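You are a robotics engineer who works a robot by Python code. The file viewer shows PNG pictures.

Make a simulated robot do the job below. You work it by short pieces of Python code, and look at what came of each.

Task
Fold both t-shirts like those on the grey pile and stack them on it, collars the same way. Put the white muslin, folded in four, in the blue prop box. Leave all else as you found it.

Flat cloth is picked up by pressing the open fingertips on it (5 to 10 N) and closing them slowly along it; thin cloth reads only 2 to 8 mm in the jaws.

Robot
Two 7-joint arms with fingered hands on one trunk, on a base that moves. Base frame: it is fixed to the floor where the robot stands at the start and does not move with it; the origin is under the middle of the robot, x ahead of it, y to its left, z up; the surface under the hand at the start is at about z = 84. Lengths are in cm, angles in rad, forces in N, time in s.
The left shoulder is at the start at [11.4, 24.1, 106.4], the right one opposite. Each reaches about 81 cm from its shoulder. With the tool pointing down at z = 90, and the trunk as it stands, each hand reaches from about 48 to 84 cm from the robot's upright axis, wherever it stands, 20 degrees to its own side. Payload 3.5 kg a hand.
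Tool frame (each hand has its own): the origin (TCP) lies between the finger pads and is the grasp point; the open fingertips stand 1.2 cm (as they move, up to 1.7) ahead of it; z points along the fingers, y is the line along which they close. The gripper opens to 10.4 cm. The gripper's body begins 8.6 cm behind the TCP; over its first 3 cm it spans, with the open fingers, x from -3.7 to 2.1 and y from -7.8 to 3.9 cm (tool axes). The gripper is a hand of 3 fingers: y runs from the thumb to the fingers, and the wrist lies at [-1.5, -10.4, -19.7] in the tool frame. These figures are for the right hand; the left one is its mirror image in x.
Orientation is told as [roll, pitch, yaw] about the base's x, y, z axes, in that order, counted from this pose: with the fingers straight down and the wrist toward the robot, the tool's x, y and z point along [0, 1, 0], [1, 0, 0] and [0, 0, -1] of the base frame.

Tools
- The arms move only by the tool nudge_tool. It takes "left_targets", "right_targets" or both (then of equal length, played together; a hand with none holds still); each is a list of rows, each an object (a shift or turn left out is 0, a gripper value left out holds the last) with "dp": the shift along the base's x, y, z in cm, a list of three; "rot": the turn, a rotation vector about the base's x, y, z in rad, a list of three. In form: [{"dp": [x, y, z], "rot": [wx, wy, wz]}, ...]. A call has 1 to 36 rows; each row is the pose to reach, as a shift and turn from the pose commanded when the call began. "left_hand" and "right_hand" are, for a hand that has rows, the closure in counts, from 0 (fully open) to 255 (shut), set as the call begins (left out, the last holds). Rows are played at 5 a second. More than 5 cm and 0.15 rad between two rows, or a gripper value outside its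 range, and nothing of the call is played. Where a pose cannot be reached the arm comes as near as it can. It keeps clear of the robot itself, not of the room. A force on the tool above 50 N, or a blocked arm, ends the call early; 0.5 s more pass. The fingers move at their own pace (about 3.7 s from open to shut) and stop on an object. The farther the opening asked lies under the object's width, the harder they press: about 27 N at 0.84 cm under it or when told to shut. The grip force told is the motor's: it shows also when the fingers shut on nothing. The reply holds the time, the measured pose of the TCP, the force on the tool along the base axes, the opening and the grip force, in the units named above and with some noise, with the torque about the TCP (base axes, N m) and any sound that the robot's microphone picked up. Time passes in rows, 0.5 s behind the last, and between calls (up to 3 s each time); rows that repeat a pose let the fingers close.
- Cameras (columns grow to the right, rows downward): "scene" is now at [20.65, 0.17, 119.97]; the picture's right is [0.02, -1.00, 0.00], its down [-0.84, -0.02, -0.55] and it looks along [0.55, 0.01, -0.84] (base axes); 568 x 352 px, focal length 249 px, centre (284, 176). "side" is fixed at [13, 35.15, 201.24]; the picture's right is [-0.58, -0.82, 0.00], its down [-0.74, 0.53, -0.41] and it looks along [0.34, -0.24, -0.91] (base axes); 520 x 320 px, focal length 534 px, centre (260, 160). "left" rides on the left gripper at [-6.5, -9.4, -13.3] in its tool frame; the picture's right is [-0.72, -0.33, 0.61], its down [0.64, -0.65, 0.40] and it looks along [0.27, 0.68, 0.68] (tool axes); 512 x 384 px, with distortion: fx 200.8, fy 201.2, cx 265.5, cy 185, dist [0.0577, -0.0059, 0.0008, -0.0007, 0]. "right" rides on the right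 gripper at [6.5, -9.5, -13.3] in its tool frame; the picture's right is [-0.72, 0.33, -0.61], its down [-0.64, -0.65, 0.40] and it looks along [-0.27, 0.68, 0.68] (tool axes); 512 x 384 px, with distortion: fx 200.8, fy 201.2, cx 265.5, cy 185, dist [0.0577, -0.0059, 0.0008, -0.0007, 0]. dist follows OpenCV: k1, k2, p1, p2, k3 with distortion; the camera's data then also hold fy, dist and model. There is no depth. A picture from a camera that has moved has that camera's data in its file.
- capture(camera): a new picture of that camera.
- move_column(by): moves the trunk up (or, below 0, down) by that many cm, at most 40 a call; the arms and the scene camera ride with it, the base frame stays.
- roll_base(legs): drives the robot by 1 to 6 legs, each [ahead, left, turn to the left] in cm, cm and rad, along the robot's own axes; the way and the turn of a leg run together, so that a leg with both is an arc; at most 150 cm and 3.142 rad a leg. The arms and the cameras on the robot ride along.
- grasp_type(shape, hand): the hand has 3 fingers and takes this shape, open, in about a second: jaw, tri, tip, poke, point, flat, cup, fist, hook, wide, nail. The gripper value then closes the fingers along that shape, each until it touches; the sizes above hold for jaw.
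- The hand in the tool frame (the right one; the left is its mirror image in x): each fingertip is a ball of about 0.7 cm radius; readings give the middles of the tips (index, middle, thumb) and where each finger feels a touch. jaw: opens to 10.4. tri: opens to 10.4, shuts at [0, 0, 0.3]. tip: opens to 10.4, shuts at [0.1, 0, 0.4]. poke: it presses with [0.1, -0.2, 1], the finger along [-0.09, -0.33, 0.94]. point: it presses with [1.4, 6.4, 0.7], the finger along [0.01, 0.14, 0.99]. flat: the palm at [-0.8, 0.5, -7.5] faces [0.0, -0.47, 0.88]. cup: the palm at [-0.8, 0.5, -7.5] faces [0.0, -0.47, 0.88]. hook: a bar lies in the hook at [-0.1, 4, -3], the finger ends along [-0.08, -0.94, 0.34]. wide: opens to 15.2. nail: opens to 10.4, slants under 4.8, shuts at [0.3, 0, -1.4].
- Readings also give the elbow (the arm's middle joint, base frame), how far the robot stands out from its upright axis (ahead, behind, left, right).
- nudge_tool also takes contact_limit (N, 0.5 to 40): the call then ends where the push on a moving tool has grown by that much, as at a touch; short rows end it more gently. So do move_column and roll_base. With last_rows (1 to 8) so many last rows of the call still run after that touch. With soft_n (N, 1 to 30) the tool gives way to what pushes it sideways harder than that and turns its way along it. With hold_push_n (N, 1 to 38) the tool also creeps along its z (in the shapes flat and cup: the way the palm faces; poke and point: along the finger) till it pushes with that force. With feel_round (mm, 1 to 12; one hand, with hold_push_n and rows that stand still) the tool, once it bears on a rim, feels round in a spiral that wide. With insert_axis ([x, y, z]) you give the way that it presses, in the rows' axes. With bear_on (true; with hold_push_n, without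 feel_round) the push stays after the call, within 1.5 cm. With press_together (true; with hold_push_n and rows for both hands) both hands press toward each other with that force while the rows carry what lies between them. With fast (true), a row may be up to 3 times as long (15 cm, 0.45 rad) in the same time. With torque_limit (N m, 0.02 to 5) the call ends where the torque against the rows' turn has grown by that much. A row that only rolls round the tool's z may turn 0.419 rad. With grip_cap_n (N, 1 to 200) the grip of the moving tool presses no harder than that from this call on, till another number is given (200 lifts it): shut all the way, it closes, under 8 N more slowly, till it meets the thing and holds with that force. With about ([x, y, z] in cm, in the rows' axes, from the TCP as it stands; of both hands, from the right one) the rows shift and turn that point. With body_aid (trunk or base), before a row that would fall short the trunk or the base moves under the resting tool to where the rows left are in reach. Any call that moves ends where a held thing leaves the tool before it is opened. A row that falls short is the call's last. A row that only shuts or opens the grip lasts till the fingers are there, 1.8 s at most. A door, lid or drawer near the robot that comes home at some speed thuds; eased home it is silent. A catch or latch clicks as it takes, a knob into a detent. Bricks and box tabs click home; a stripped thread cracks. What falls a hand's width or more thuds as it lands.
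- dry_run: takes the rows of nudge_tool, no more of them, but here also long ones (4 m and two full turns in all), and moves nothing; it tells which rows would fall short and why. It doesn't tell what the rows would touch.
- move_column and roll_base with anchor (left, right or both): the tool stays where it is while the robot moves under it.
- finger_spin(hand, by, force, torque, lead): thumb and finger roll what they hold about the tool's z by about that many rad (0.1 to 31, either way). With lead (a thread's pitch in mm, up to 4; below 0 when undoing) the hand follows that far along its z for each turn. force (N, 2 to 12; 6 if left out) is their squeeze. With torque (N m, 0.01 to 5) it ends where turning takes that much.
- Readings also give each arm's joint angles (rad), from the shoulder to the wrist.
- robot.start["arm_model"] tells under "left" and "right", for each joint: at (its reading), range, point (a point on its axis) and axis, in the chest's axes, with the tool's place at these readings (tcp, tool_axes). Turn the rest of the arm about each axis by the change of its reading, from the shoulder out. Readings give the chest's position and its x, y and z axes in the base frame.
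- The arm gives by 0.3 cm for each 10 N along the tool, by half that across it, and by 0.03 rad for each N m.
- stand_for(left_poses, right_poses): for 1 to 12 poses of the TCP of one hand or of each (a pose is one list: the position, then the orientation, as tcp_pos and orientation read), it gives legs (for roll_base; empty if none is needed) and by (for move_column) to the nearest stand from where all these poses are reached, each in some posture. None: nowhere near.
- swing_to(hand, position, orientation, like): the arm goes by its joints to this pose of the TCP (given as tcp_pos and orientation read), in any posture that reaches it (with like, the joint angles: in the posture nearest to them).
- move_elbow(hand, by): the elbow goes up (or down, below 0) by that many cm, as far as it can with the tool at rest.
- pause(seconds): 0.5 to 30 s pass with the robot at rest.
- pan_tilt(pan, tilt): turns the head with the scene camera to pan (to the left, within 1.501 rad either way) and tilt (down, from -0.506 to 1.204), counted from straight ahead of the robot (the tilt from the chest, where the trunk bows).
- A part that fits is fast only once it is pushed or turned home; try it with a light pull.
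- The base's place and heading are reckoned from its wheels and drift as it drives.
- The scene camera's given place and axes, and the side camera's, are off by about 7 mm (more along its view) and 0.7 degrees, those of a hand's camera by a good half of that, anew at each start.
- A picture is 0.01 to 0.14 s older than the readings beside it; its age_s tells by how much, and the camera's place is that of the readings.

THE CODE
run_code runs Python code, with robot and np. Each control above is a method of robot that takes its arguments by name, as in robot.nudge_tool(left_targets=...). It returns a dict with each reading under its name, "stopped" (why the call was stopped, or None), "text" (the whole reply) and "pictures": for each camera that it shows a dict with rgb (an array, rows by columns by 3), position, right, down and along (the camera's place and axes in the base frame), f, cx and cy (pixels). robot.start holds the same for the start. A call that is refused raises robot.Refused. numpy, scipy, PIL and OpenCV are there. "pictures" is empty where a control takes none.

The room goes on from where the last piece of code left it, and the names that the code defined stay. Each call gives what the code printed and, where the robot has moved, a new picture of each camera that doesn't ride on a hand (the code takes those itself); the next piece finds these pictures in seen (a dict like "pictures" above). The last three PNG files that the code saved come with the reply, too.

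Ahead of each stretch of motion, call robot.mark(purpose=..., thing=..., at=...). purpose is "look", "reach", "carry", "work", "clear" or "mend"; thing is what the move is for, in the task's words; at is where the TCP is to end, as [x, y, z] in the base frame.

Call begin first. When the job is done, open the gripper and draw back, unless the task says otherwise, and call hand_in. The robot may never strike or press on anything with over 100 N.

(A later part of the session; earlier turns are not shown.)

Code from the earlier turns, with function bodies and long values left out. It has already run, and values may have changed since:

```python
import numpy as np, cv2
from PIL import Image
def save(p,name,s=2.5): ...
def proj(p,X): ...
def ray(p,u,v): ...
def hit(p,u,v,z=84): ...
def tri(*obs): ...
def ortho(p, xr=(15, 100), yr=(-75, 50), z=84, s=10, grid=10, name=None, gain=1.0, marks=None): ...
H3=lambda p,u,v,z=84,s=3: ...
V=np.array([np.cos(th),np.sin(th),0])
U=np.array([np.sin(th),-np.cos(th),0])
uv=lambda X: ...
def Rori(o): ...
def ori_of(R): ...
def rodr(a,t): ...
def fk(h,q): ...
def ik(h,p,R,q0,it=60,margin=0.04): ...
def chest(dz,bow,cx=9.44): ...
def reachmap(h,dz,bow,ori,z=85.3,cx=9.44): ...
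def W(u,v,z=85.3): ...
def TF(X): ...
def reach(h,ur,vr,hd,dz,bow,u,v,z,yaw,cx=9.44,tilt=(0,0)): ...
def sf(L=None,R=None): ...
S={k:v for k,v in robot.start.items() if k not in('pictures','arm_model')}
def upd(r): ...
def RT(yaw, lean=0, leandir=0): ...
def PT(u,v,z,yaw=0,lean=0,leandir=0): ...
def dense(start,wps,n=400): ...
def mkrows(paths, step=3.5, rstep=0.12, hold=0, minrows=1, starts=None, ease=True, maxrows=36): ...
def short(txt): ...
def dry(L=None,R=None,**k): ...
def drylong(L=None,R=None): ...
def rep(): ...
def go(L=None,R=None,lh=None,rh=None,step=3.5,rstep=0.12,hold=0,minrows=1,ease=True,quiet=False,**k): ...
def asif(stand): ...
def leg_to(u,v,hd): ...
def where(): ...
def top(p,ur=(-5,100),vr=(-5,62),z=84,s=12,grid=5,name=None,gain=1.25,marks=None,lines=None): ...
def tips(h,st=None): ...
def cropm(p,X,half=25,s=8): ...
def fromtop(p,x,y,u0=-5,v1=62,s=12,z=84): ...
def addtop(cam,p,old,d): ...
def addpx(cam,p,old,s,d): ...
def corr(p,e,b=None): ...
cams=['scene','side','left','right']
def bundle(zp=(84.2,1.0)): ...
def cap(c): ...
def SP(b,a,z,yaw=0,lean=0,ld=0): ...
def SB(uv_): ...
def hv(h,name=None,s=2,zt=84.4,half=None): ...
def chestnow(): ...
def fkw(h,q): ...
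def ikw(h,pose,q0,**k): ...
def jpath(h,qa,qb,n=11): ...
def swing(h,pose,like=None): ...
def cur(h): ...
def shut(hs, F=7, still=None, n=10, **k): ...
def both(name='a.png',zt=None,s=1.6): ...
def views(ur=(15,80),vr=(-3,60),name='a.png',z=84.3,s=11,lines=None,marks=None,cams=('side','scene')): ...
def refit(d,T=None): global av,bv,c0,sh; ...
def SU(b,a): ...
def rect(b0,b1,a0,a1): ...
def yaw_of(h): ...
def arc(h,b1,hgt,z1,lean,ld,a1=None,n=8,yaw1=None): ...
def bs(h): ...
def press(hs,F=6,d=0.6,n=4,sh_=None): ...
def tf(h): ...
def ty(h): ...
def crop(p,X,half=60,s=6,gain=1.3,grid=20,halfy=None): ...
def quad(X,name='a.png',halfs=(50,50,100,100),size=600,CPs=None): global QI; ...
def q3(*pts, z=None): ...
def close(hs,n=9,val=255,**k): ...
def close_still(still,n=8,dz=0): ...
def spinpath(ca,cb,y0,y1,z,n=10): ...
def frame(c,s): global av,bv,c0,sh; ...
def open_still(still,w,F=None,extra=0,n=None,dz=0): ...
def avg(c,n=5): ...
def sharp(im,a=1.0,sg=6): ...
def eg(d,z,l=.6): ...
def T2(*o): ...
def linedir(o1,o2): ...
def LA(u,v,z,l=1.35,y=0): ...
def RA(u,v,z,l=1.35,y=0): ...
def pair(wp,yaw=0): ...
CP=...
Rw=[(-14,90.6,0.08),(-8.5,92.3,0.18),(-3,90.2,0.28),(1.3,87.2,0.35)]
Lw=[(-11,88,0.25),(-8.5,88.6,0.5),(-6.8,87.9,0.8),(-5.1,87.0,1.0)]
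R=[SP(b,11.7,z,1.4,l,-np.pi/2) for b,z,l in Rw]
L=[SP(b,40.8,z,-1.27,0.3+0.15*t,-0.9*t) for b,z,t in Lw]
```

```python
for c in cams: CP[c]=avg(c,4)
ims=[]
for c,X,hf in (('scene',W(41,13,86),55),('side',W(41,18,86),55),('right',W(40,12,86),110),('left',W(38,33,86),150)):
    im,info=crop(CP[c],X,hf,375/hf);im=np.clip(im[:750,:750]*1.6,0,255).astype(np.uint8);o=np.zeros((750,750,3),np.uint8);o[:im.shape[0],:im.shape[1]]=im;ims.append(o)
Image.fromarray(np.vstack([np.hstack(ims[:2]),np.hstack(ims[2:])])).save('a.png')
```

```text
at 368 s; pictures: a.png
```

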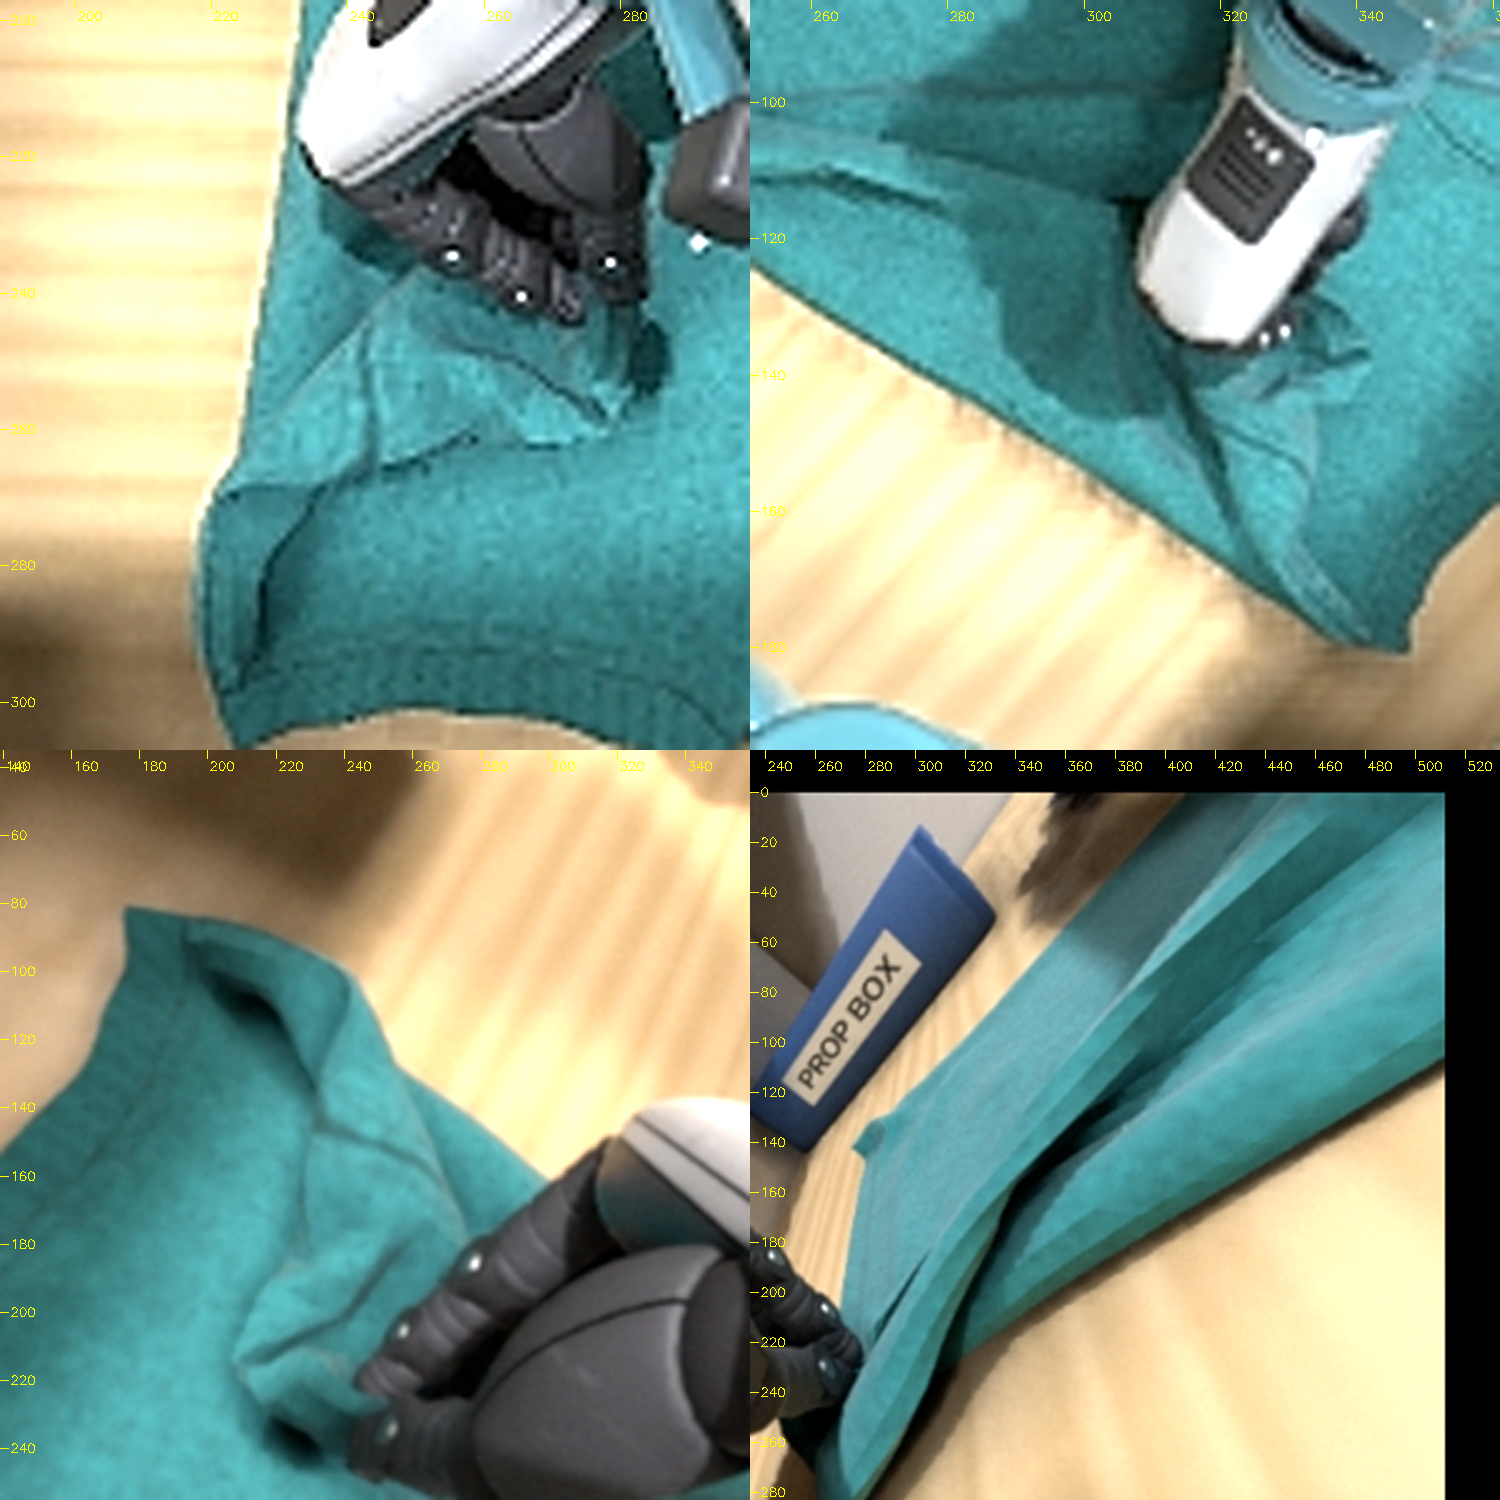

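```python
def LL(b,a,z,t):
    # left hand: keeps 0.3 lean toward the wall, t = lean toward -u
    return SP(b,a,z,-1.27,float(np.hypot(0.33,t)),float(np.arctan2(t,0.33)))
def RR(b,a,z,t): return SP(b,a,z,1.4,t,np.pi/2)
R=[RR(-1,11.8,93,-0.1),RR(-7,11.7,97.8,0.15),RR(-11.5,11.7,93.8,0.3)]
L=[LL(-6.6,40.4,88.8,-0.1),LL(-7.3,40.6,91.2,0.15),LL(-11.2,40.6,87.5,0.3)]
R2=[RR(-8.3,11.7,93.3,0.4),RR(-3.8,11.7,90.3,0.52),RR(-0.5,11.7,87.4,0.6)]
L2=[LL(-9.3,40.6,87.8,0.4),LL(-7.8,40.6,87.5,0.52),LL(-6.6,40.6,86.8,0.6)]
r=dry(L+L2+[LL(-2.5,40.6,86.8,0.6)],R+R2+[RR(4,11.7,87,0.6)],step=2.5)
if 'every row' in r['text']:
    robot.mark(purpose='mend',thing='teal t-shirt, left flap',at=[float(x) for x in R[-1][0]])
    go(L,R,step=2.2)
    views(ur=(20,75),vr=(-5,55),name='a.png',s=13,lines=[rect(-8.8,8.8,0,43)])
    both('b.png')
```

```text
19 rows: every row is in reach
left uvz [32.2 44.6 87.4] rpy [ 0.41  0.18 -1.23] F [0.0, 0.4, 0.4] w 0.0 gF 27.1 q [ 1.79  0.41 -1.68  0.97  1.68 -0.88 -0.87] elb [ 16.  11. 110.]
right uvz [32.  15.7 93.8] rpy [ 0.05 -0.3   1.39] F [-0.6, -1.1, 0.3] w 0.0 gF 26.8 q [ 1.66  0.18 -1.47  1.76  1.31 -0.74  0.25] elb [ 76.  12. 107.]
t 370.6 stopped None
  > left joints allow a turn about the tool's z of: [0.349, -1.745]
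  > right joints allow a turn about the tool's z of: [2.269, -1.745]
at 371 s; pictures: scene, side, a.png, b.png
```

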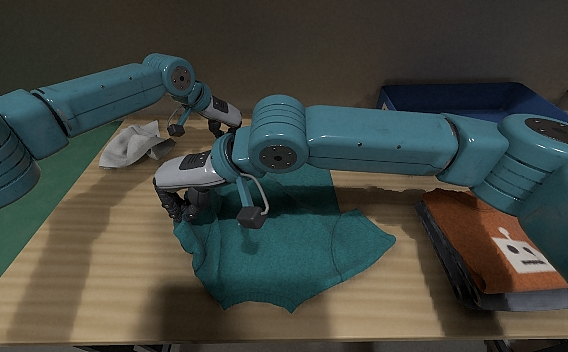

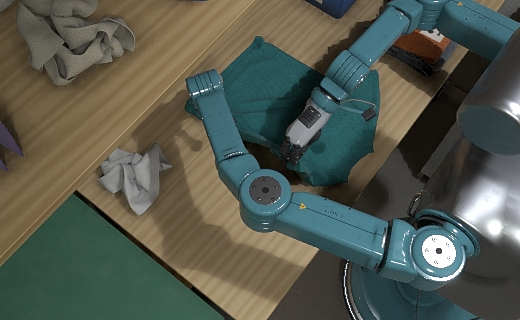

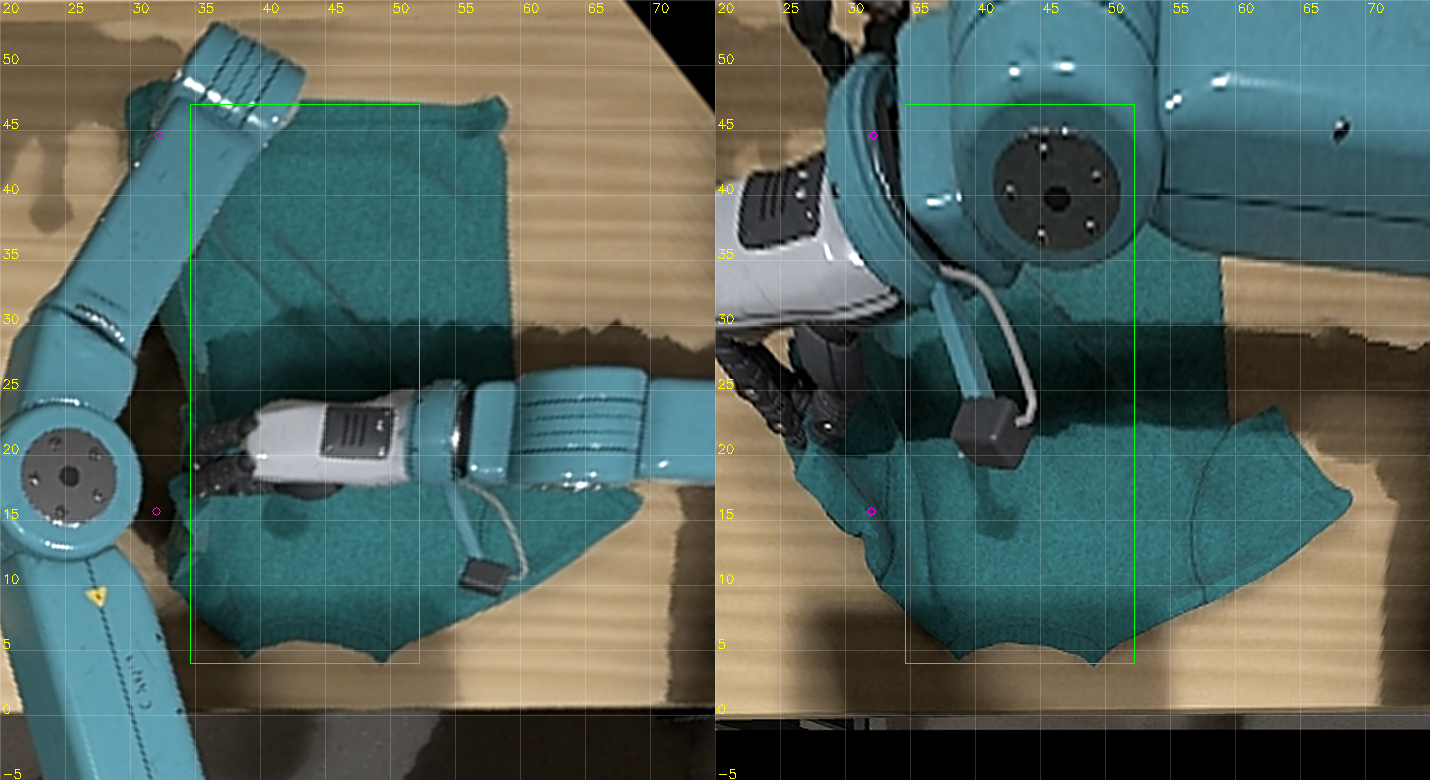

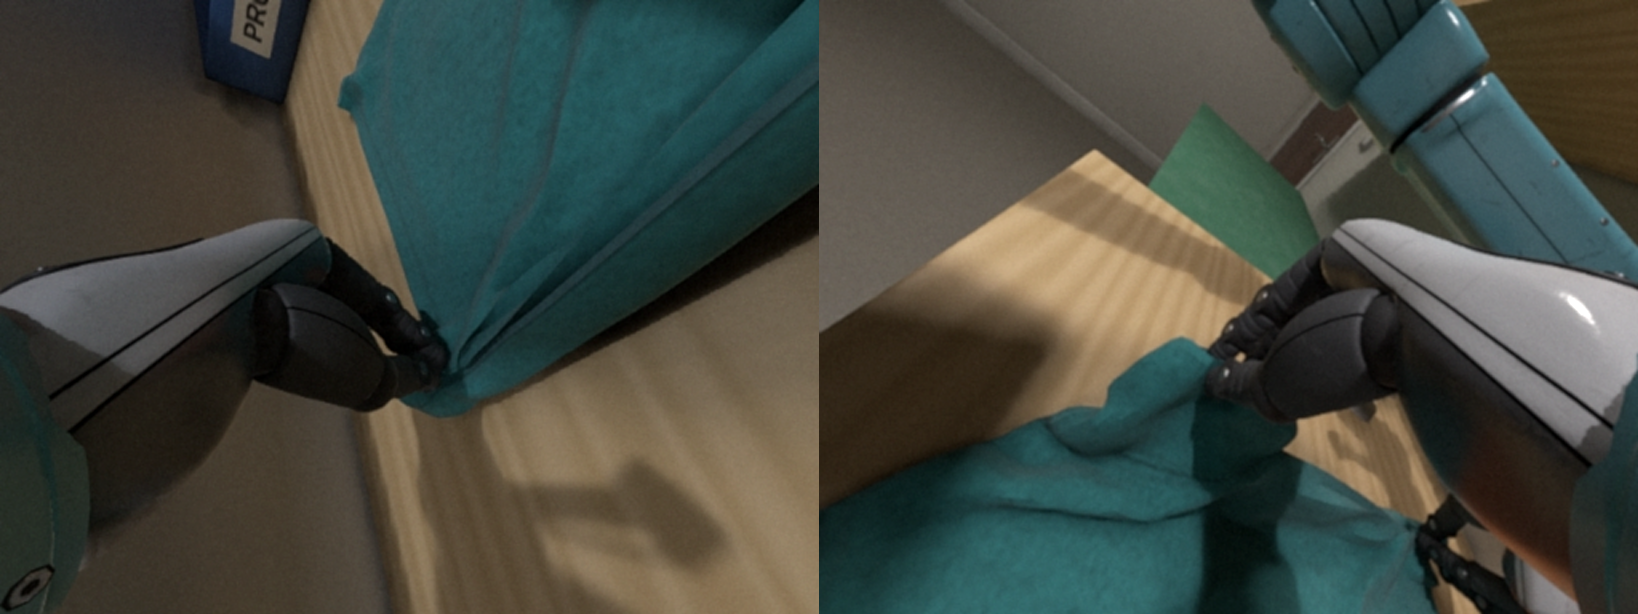

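```python
go([LL(-12.8,40.6,87.2,0.3)],[RR(-18.3,11.7,91.8,0.3)],step=2.0,quiet=True)
both('c.png')
R=[RR(-13.5,11.7,95.3,0.42),RR(-9.3,11.7,95.6,0.52),RR(-4.5,11.7,91.6,0.62),RR(-1.0,11.7,88.0,0.7)]
L=[LL(-11,40.6,88.6,0.42),LL(-9.2,40.6,89,0.52),LL(-7.8,40.6,87.9,0.62),LL(-6.8,40.6,87.0,0.7)]
r=dry(L,R,step=2)
if 'every row' in r['text']:
    robot.mark(purpose='work',thing='teal t-shirt, fold left side in',at=[float(x) for x in R[-1][0]])
    go(L,R,step=2)
    views(ur=(20,75),vr=(-5,55),name='a.png',s=13,lines=[rect(-8.8,8.8,0,43)])
    both('b.png')
```

```text
13 rows: every row is in reach
left uvz [36.6 44.6 87. ] rpy [ 0.58  0.54 -1.11] F [-1.2, 1.8, 0.0] w 0.0 gF 27.2 q [ 1.83  0.05 -1.85  0.74  1.44 -1.07 -0.66] elb [ 26.  13. 111.]
right uvz [42.3 15.7 88. ] rpy [ 0.14 -0.69  1.35] F [-2.3, 0.5, 1.0] w 0.0 gF 27.3 q [ 1.22  0.65 -1.38  1.95  1.79 -0.32 -0.61] elb [89.  5. 97.]
t 375.4 stopped None
  > left joints allow a turn about the tool's z of: [0.175, -1.92]
  > right joints allow a turn about the tool's z of: [0.0, -2.967]
at 376 s; pictures: scene, side, c.png, a.png, b.png
```

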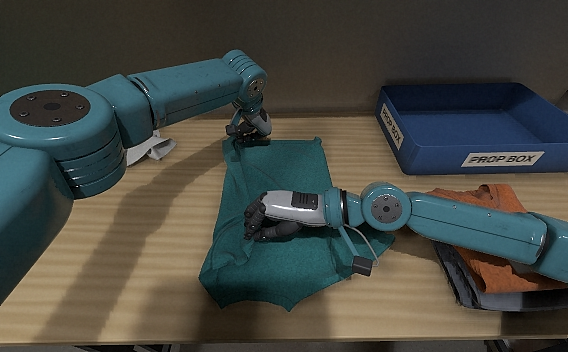

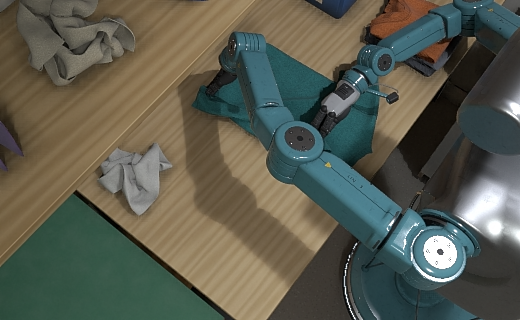

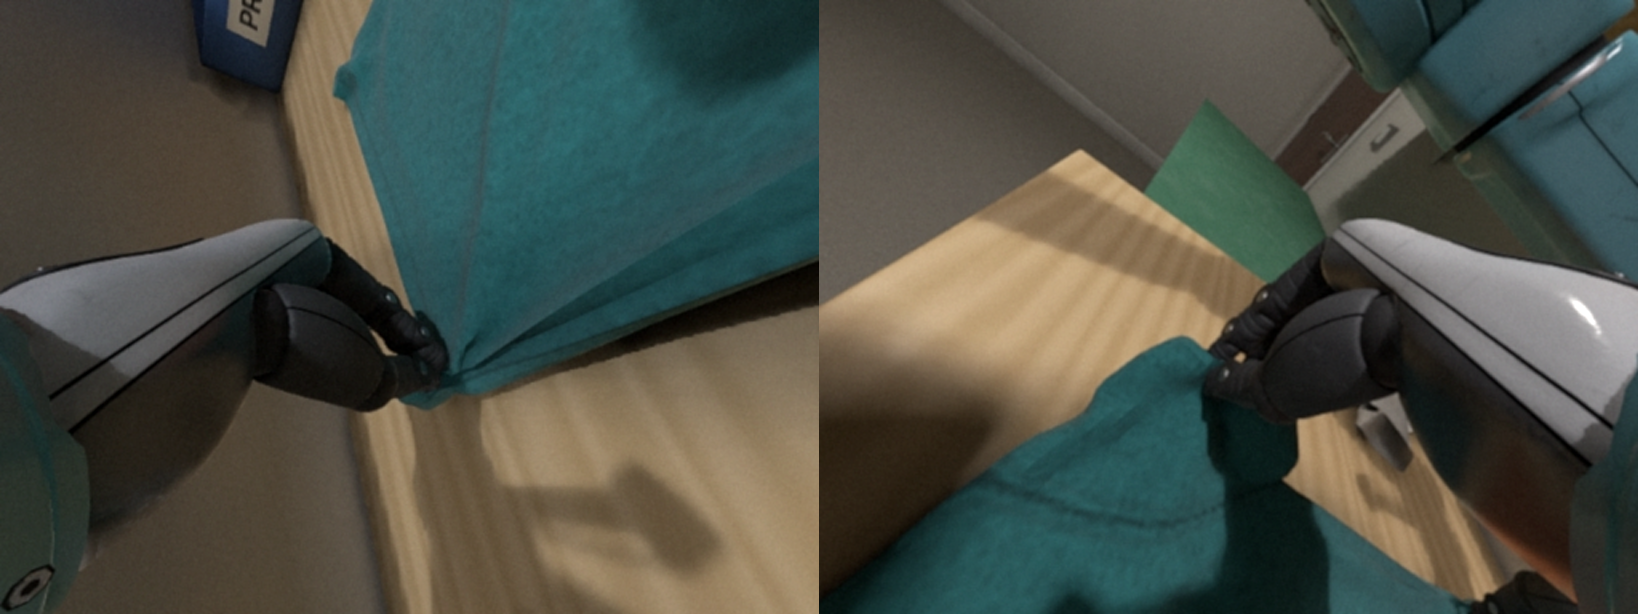

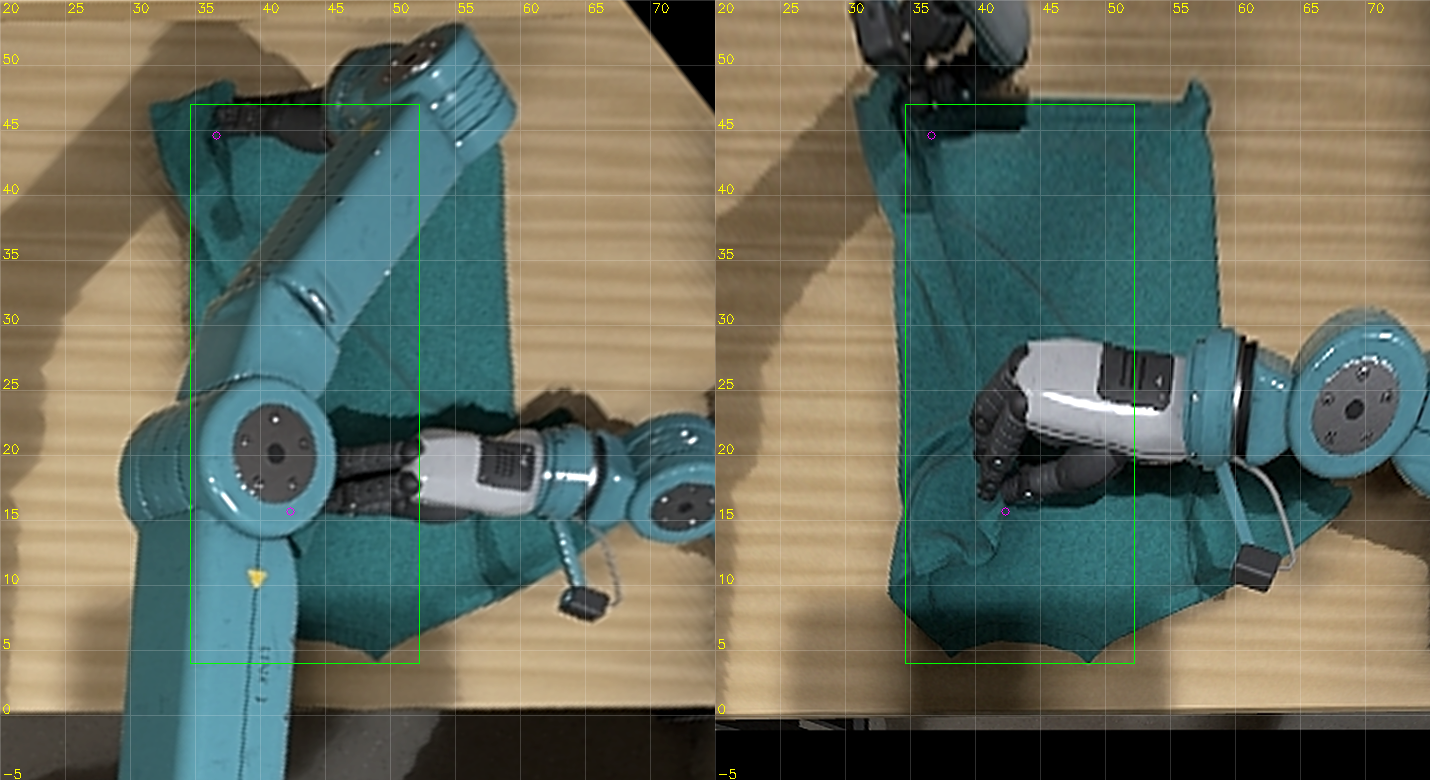

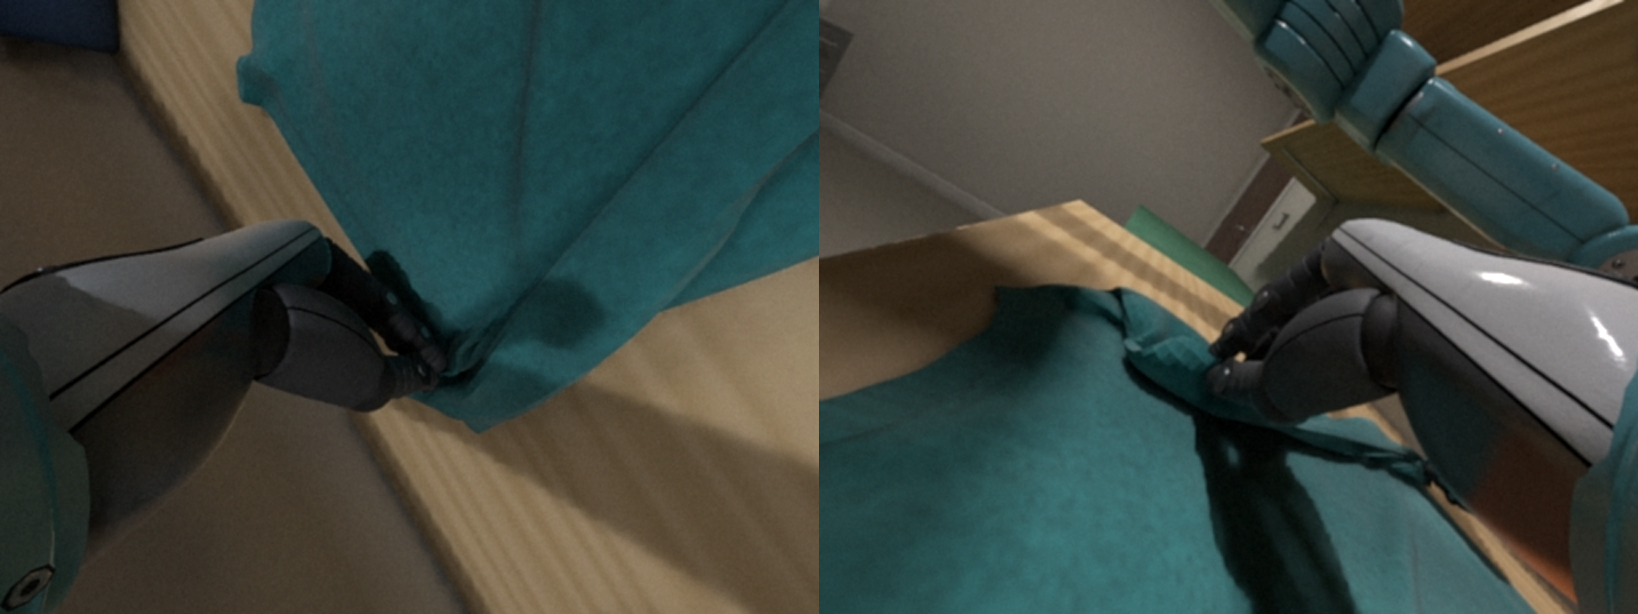

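```python
go([LL(-6.0,40.6,86.9,0.5)],[RR(0.6,11.7,87.4,0.45)],step=1.0,rstep=0.08,quiet=True)
robot.mark(purpose='clear',thing='teal t-shirt, left flap',at=[float(x) for x in RR(7,11.7,87,0)[0]])
L=[LL(-4.5,40.6,86.8,0.25),LL(-1.5,40.6,86.5,0.05),LL(1.5,40.6,86.5,0.0)]
R=[RR(2.3,11.7,87.2,0.22),RR(5,11.7,86.9,0.05),RR(8,11.7,86.9,0)]
r=dry(L,R,step=0.9)
go(L,R,lh=190,rh=190,step=0.9)
views(ur=(20,75),vr=(-5,55),name='a.png',s=13,lines=[rect(-8.8,8.8,0,43)])
both('b.png')
```

```text
11 rows: every row is in reach
left uvz [45.  44.6 86.4] rpy [ 0.32 -0.1  -1.29] F [0.4, 0.7, -0.9] w 2.52 gF 0.0 q [ 1.65  0.22 -1.49  0.82  1.78 -0.78 -0.94] elb [ 21.  12. 106.]
right uvz [51.4 15.7 86.9] rpy [-0.  -0.   1.4] F [-0.1, -0.7, 0.2] w 2.83 gF 0.0 q [ 1.74  0.65 -1.66  2.06  1.47 -0.84  0.02] elb [ 89.   8. 109.]
t 379.9 stopped None
  > left joints allow a turn about the tool's z of: [0.175, -0.175]
  > right joints allow a turn about the tool's z of: [2.618, -3.142]
at 380 s; pictures: scene, side, a.png, b.png
```

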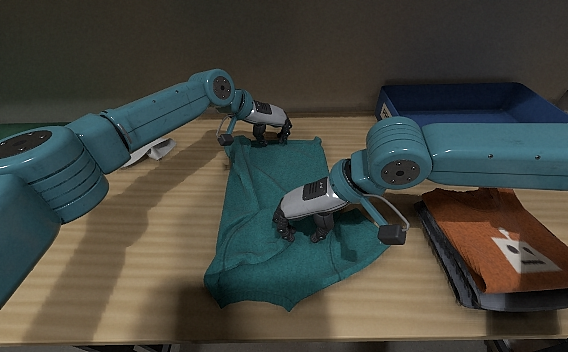

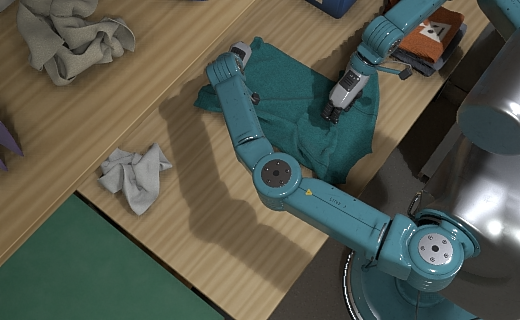

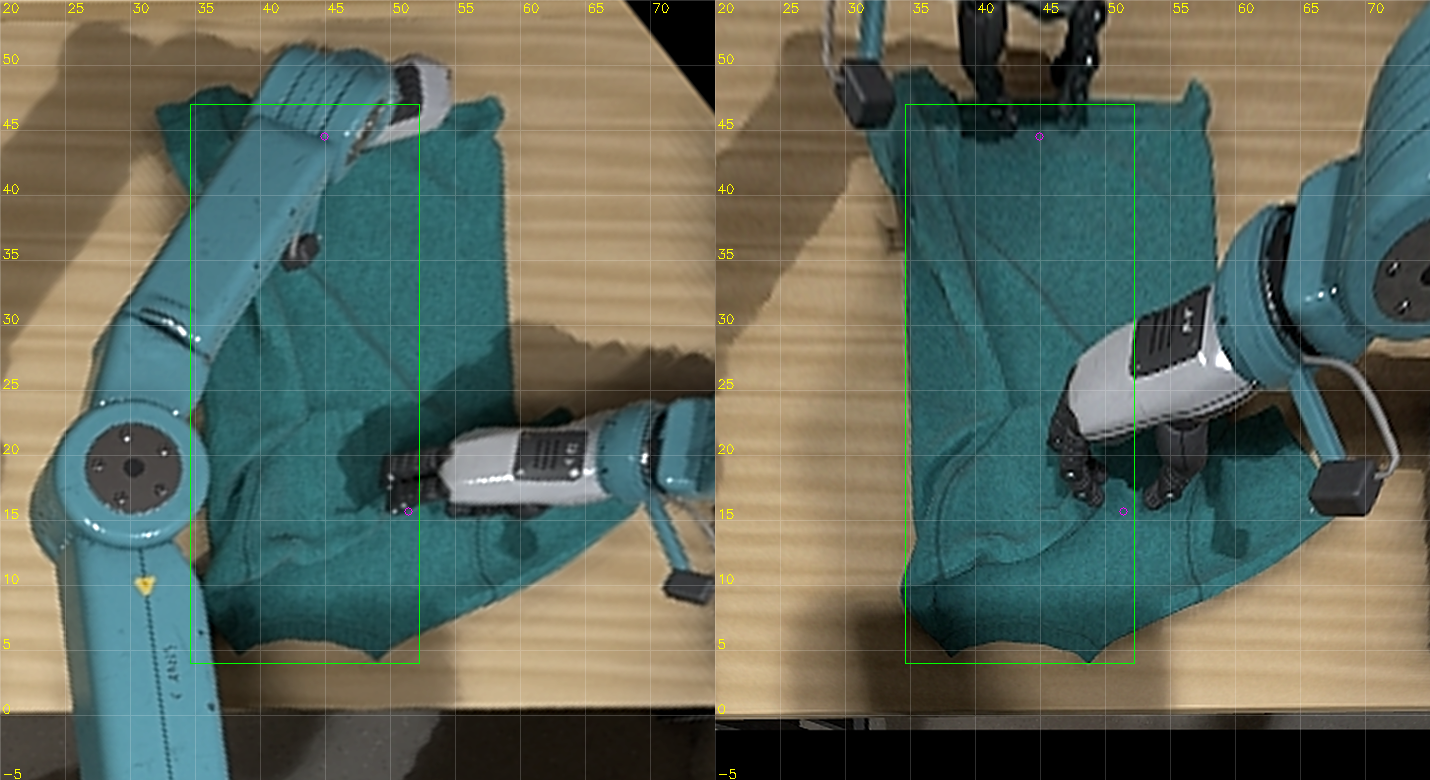

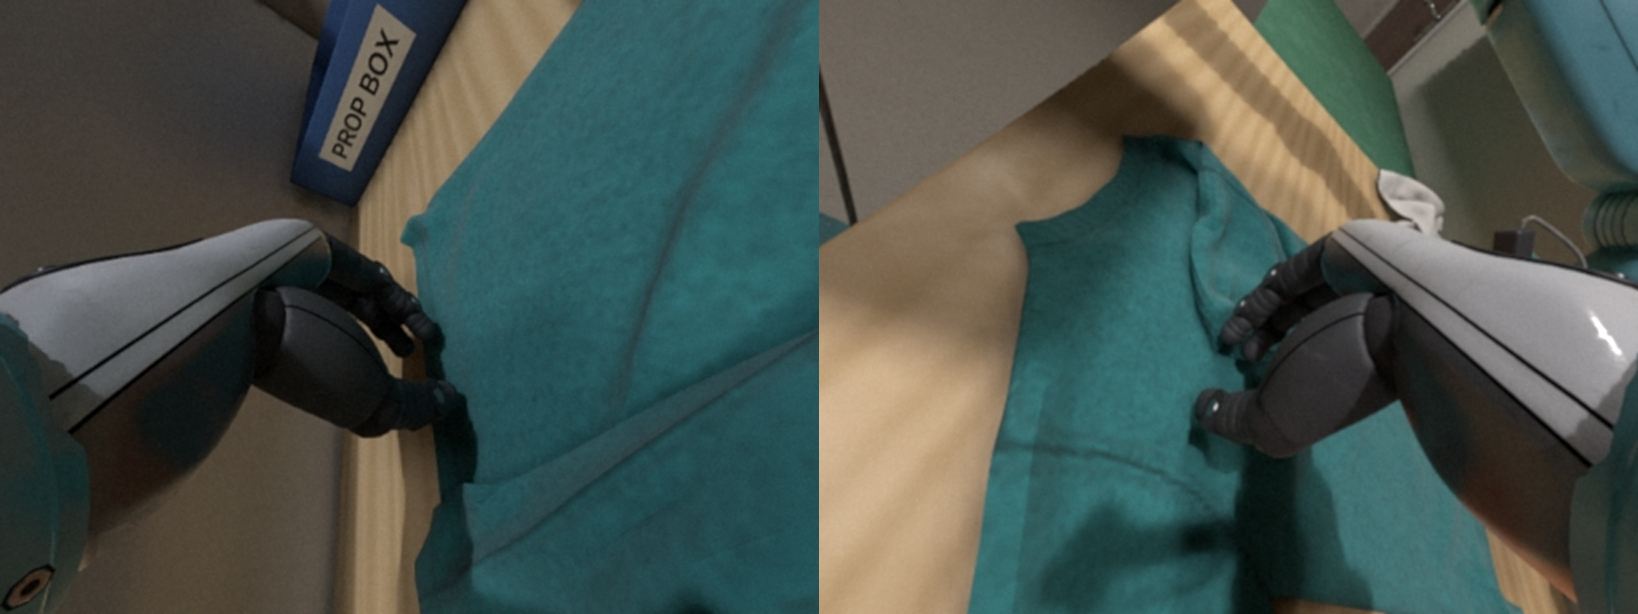

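```python
robot.mark(purpose='mend',thing='teal t-shirt, left hem corner',at=[float(x) for x in W(33,44,86)])
L=[PT(44,44,89.5,-1.2,0.28,0),PT(38,43,91,-1.0,0.15,0),PT(31,42,90.5,-0.8,0.1,0)]
R=[PT(51.8,16.5,90.5,1.38),PT(56,28,92,1.2),PT(57,41.5,90,1.0)]
r=dry(L,R)
if 'every row' in r['text']:
    go(L,R,hold=1)
    views(ur=(20,75),vr=(-5,55),name='a.png',s=13,lines=[rect(-8.8,8.8,0,43)])
    both('b.png')
```

```text
11 rows: every row is in reach
left uvz [30.9 42.  90.5] rpy [ 0.07 -0.07 -0.8 ] F [0.7, -0.5, -0.3] w 2.52 gF 0.1 q [ 1.8   0.61 -1.63  1.17  1.74 -0.81 -0.32] elb [ 10.   9. 111.]
right uvz [57.  41.5 90. ] rpy [0.01 0.01 1.  ] F [0.1, -0.9, -0.1] w 2.83 gF 0.1 q [ 1.75  0.29 -1.5   0.85  1.81 -1.02 -0.52] elb [ 79.  12. 109.]
t 383.6 stopped None
  > left joints allow a turn about the tool's z of: [0.524, -2.269]
  > right joints allow a turn about the tool's z of: [1.92, -0.175]
at 384 s; pictures: scene, side, a.png, b.png
```

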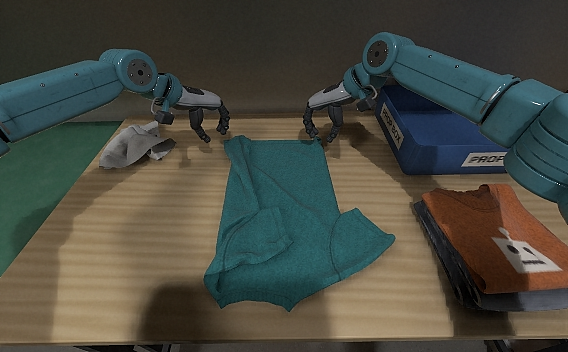

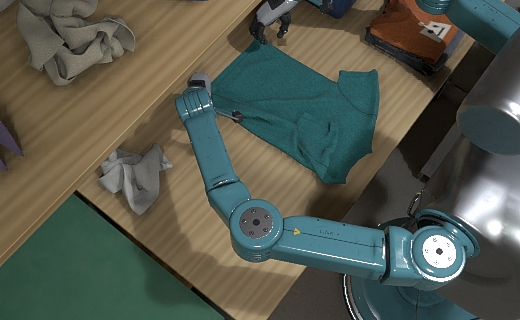

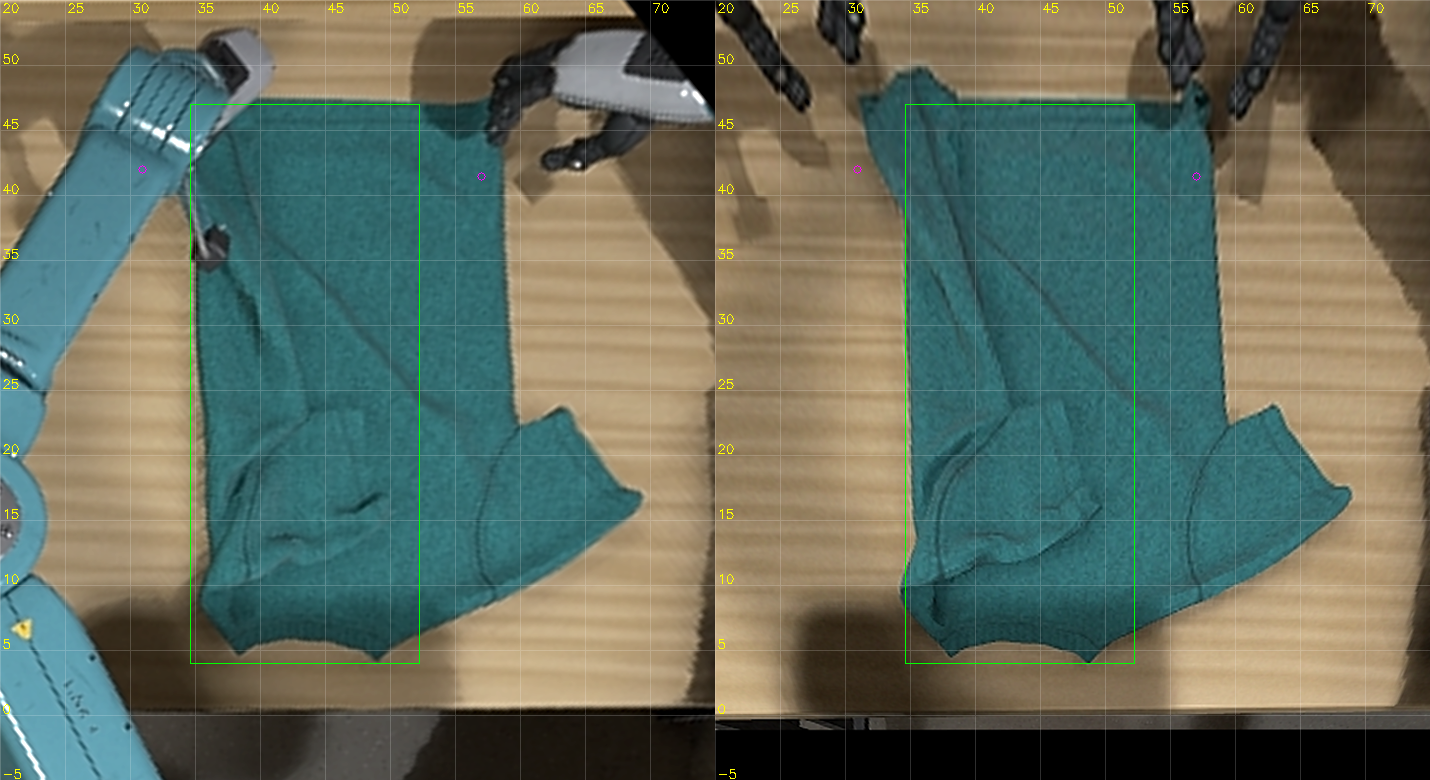

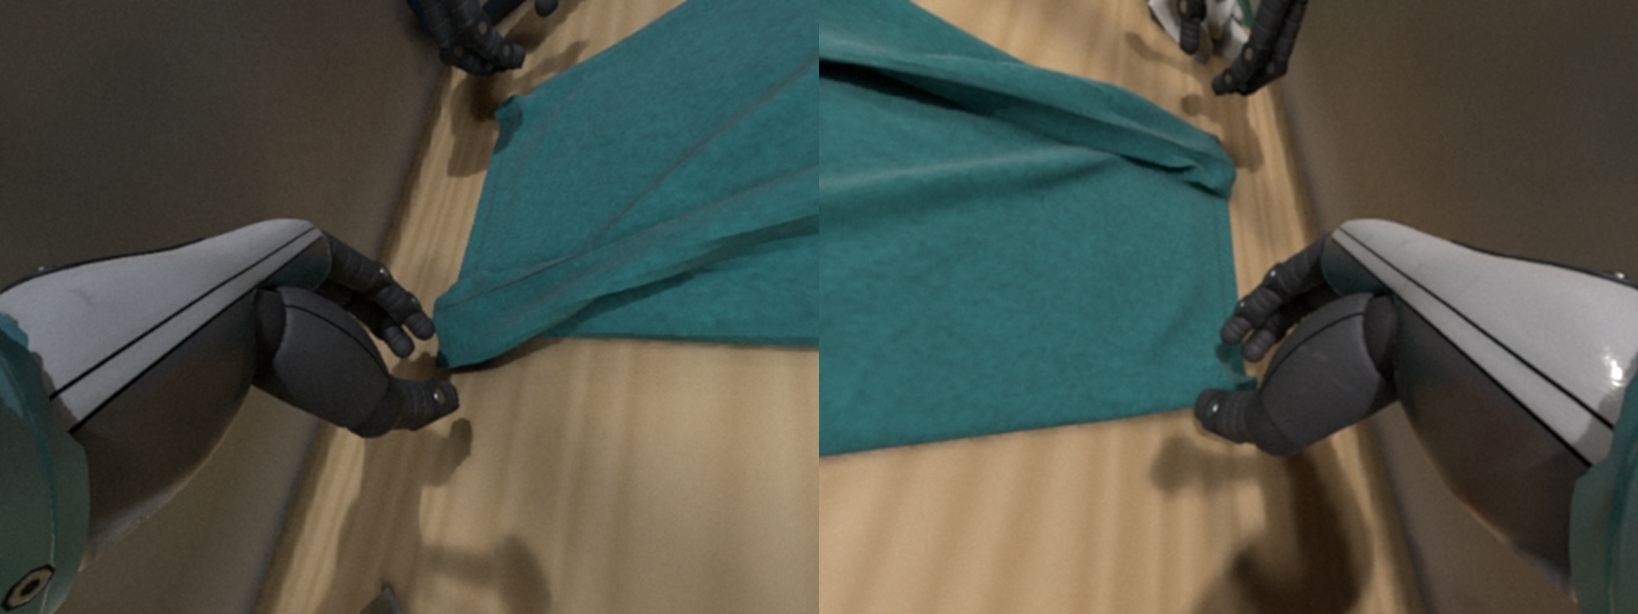

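```python
for c in cams: CP[c]=avg(c,4)
quad(W(33.5,44,85.5),name='a.png',halfs=(28,40,70,70),size=750)
im=np.array(Image.open('a.png'));Image.fromarray(np.clip(im*1.3,0,255).astype(np.uint8)).save('a.png')
```

```text
at 384 s; pictures: a.png
```

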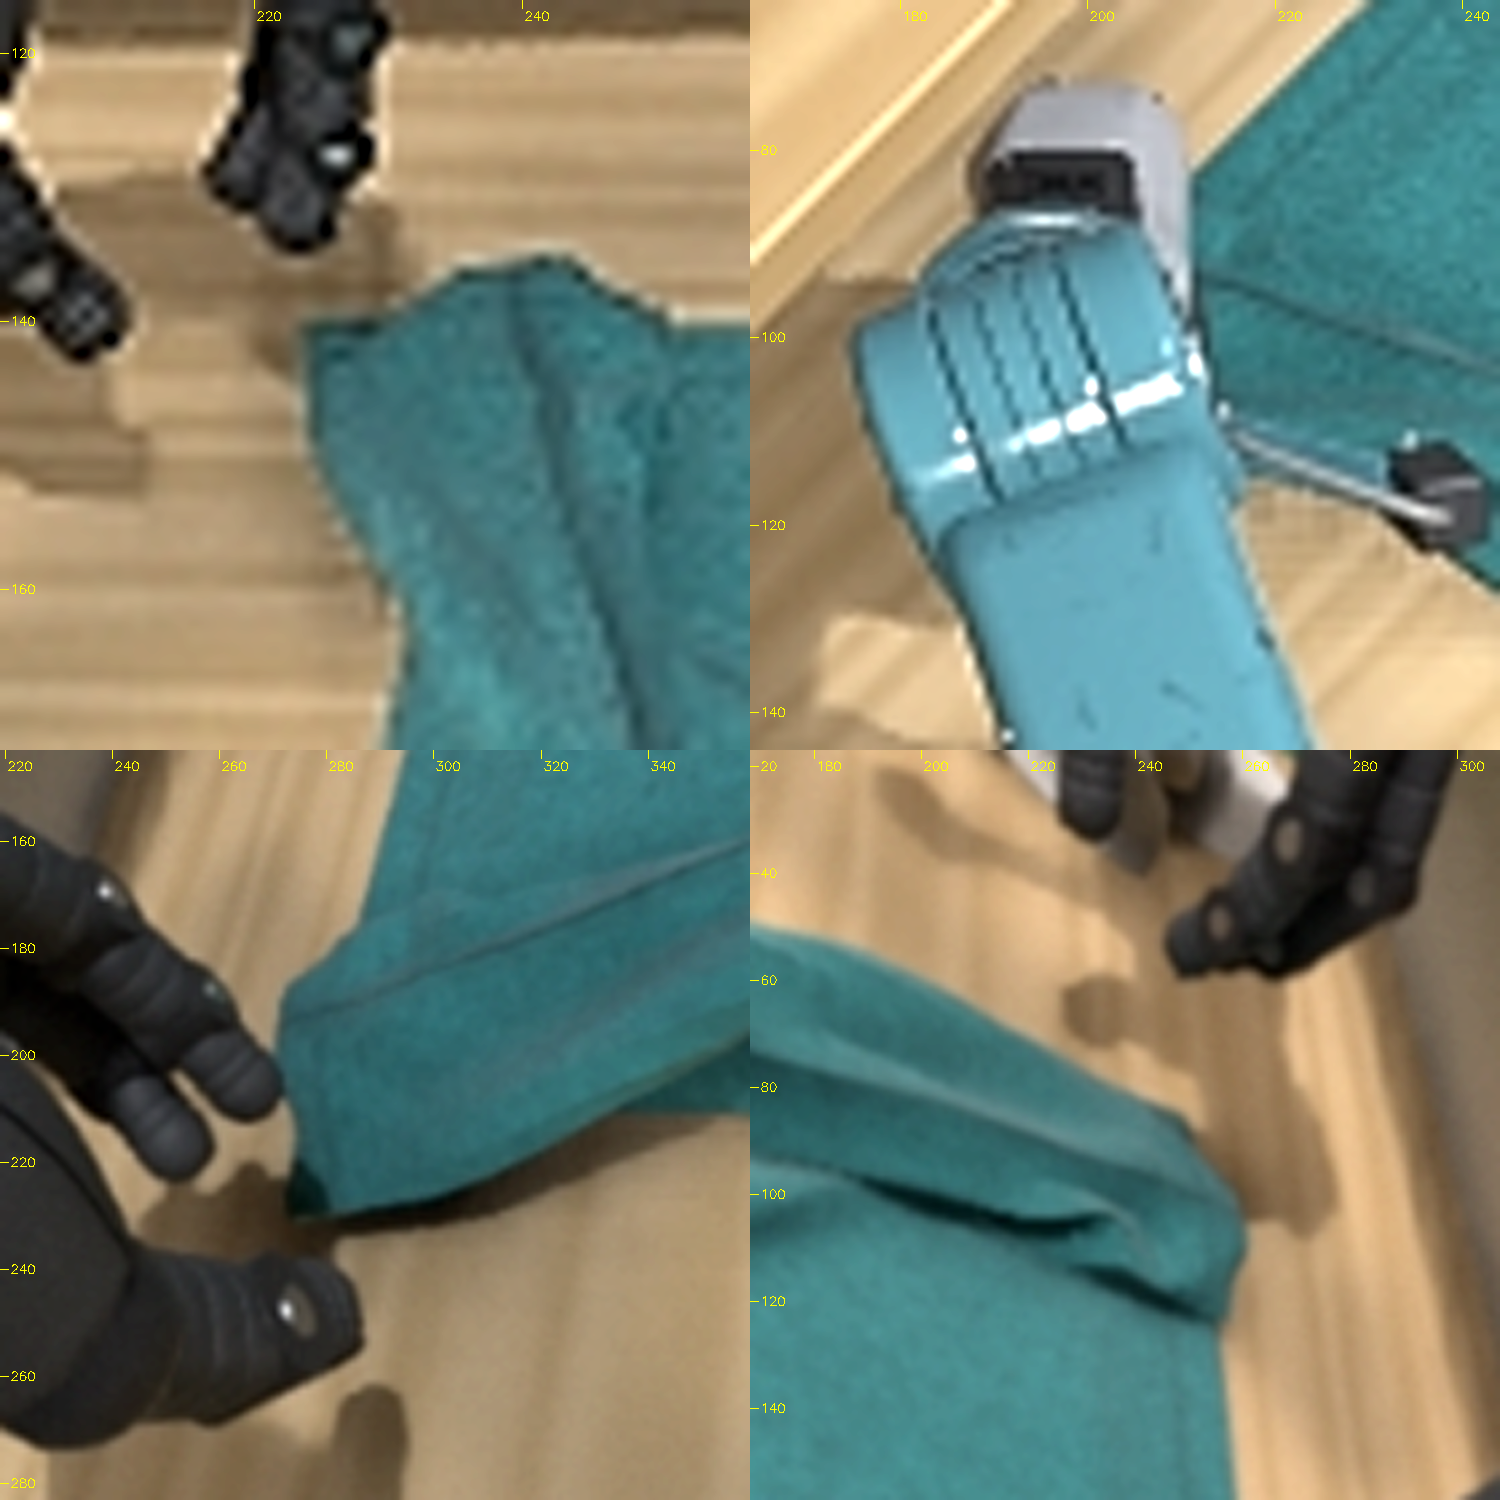

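```python
print('corner',q3((300,325),(290,1217)), q3((300,325),(290,1217),(1175,1110)))
print('ridge',q3((510,280),(285,1022)))
for z in (84.5,85,85.5,86,86.5):
    print(z,[q3(p,z=z)[:2] for p in ((305,410),(330,480),(385,580))],[q3(p,z=z)[:2] for p in ((380,1210),(480,1183),(620,1112))])
print('fold edge',q3((740,1112),z=84.5),q3((625,1112),z=84.5),q3((400,660),z=84.5))
```

```text
corner (array([31.4, 46.1, 85.3]), array([0.05, 0.05])) (array([31.4, 46. , 85.4]), array([0.09, 0.05, 0.08]))
ridge (array([35.7, 47. , 85.9]), array([0.15, 0.15]))
84.5 [array([31.6, 44.5]), array([32.5, 42.3]), array([34. , 39.3])] [array([31.9, 44.3]), array([32.8, 42. ]), array([34.4, 39.2])]
85 [array([31.8, 43.9]), array([32.7, 41.7]), array([34.2, 38.8])] [array([31.9, 43.9]), array([32.7, 41.6]), array([34.2, 39. ])]
85.5 [array([32. , 43.2]), array([32.9, 41.1]), array([34.4, 38.2])] [array([31.8, 43.5]), array([32.5, 41.2]), array([34.1, 38.7])]
86 [array([32.2, 42.6]), array([33.1, 40.5]), array([34.6, 37.7])] [array([31.7, 43. ]), array([32.4, 40.9]), array([33.9, 38.4])]
86.5 [array([32.4, 42. ]), array([33.3, 39.9]), array([34.7, 37.1])] [array([31.6, 42.6]), array([32.3, 40.5]), array([33.8, 38.1])]
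fold edge [34.5 37.1 84.5] [34.4 39.1 84.5] [34.7 37.1 84.5]
at 384 s; pictures: none, as the robot has not moved
```

```python
def LP(u,v,z,t,lv=0.28,yaw=-1.35): return PT(u,v,z,yaw,float(np.hypot(lv,t)),float(np.arctan2(t,lv)))
tl=np.array(S['left_fingertips']);print(tl)
P=LP(0,0,0,-0.45);off=tl@P[1].T
offT=np.array([[o@U,o@V,o[2]] for o in off]);print(offT.round(2))
g=np.array([30.3,44.6,84.85])-offT[2];print(g)
L=[LP(g[0]-1.2,g[1]-0.8,g[2]+2.2,-0.35),LP(*g,-0.45)]
r=dry(L+[LP(g[0]+1,g[1],g[2]-0.2,-0.45),LP(35,44.8,90,0.1),LP(40.5,45,87,0.5)])
if 'every row' in r['text']:
    go(L,step=1.5,hold=1)
    hv('left','b.png',zt=None)
    print([TF(t).round(1) for t in tips('left')])
```

```text
[[-0.62  2.14  0.35]
 [ 1.13  2.08  0.45]
 [ 0.04 -2.28  0.39]]
[[ 2.16 -0.17  0.62]
 [ 1.7   1.51  0.79]
 [-1.82 -0.2  -1.42]]
[32.11679578 44.80107998 86.26806908]
18 rows: left hand would fall short: row 8 (row 8: the arm is stretched; short by 1.3 cm and 0.052 rad; another posture of the arm reaches the last pose; with body_aid the robot looks for a place from which the rows are in reach)
at 384 s; pictures: scene, side
```

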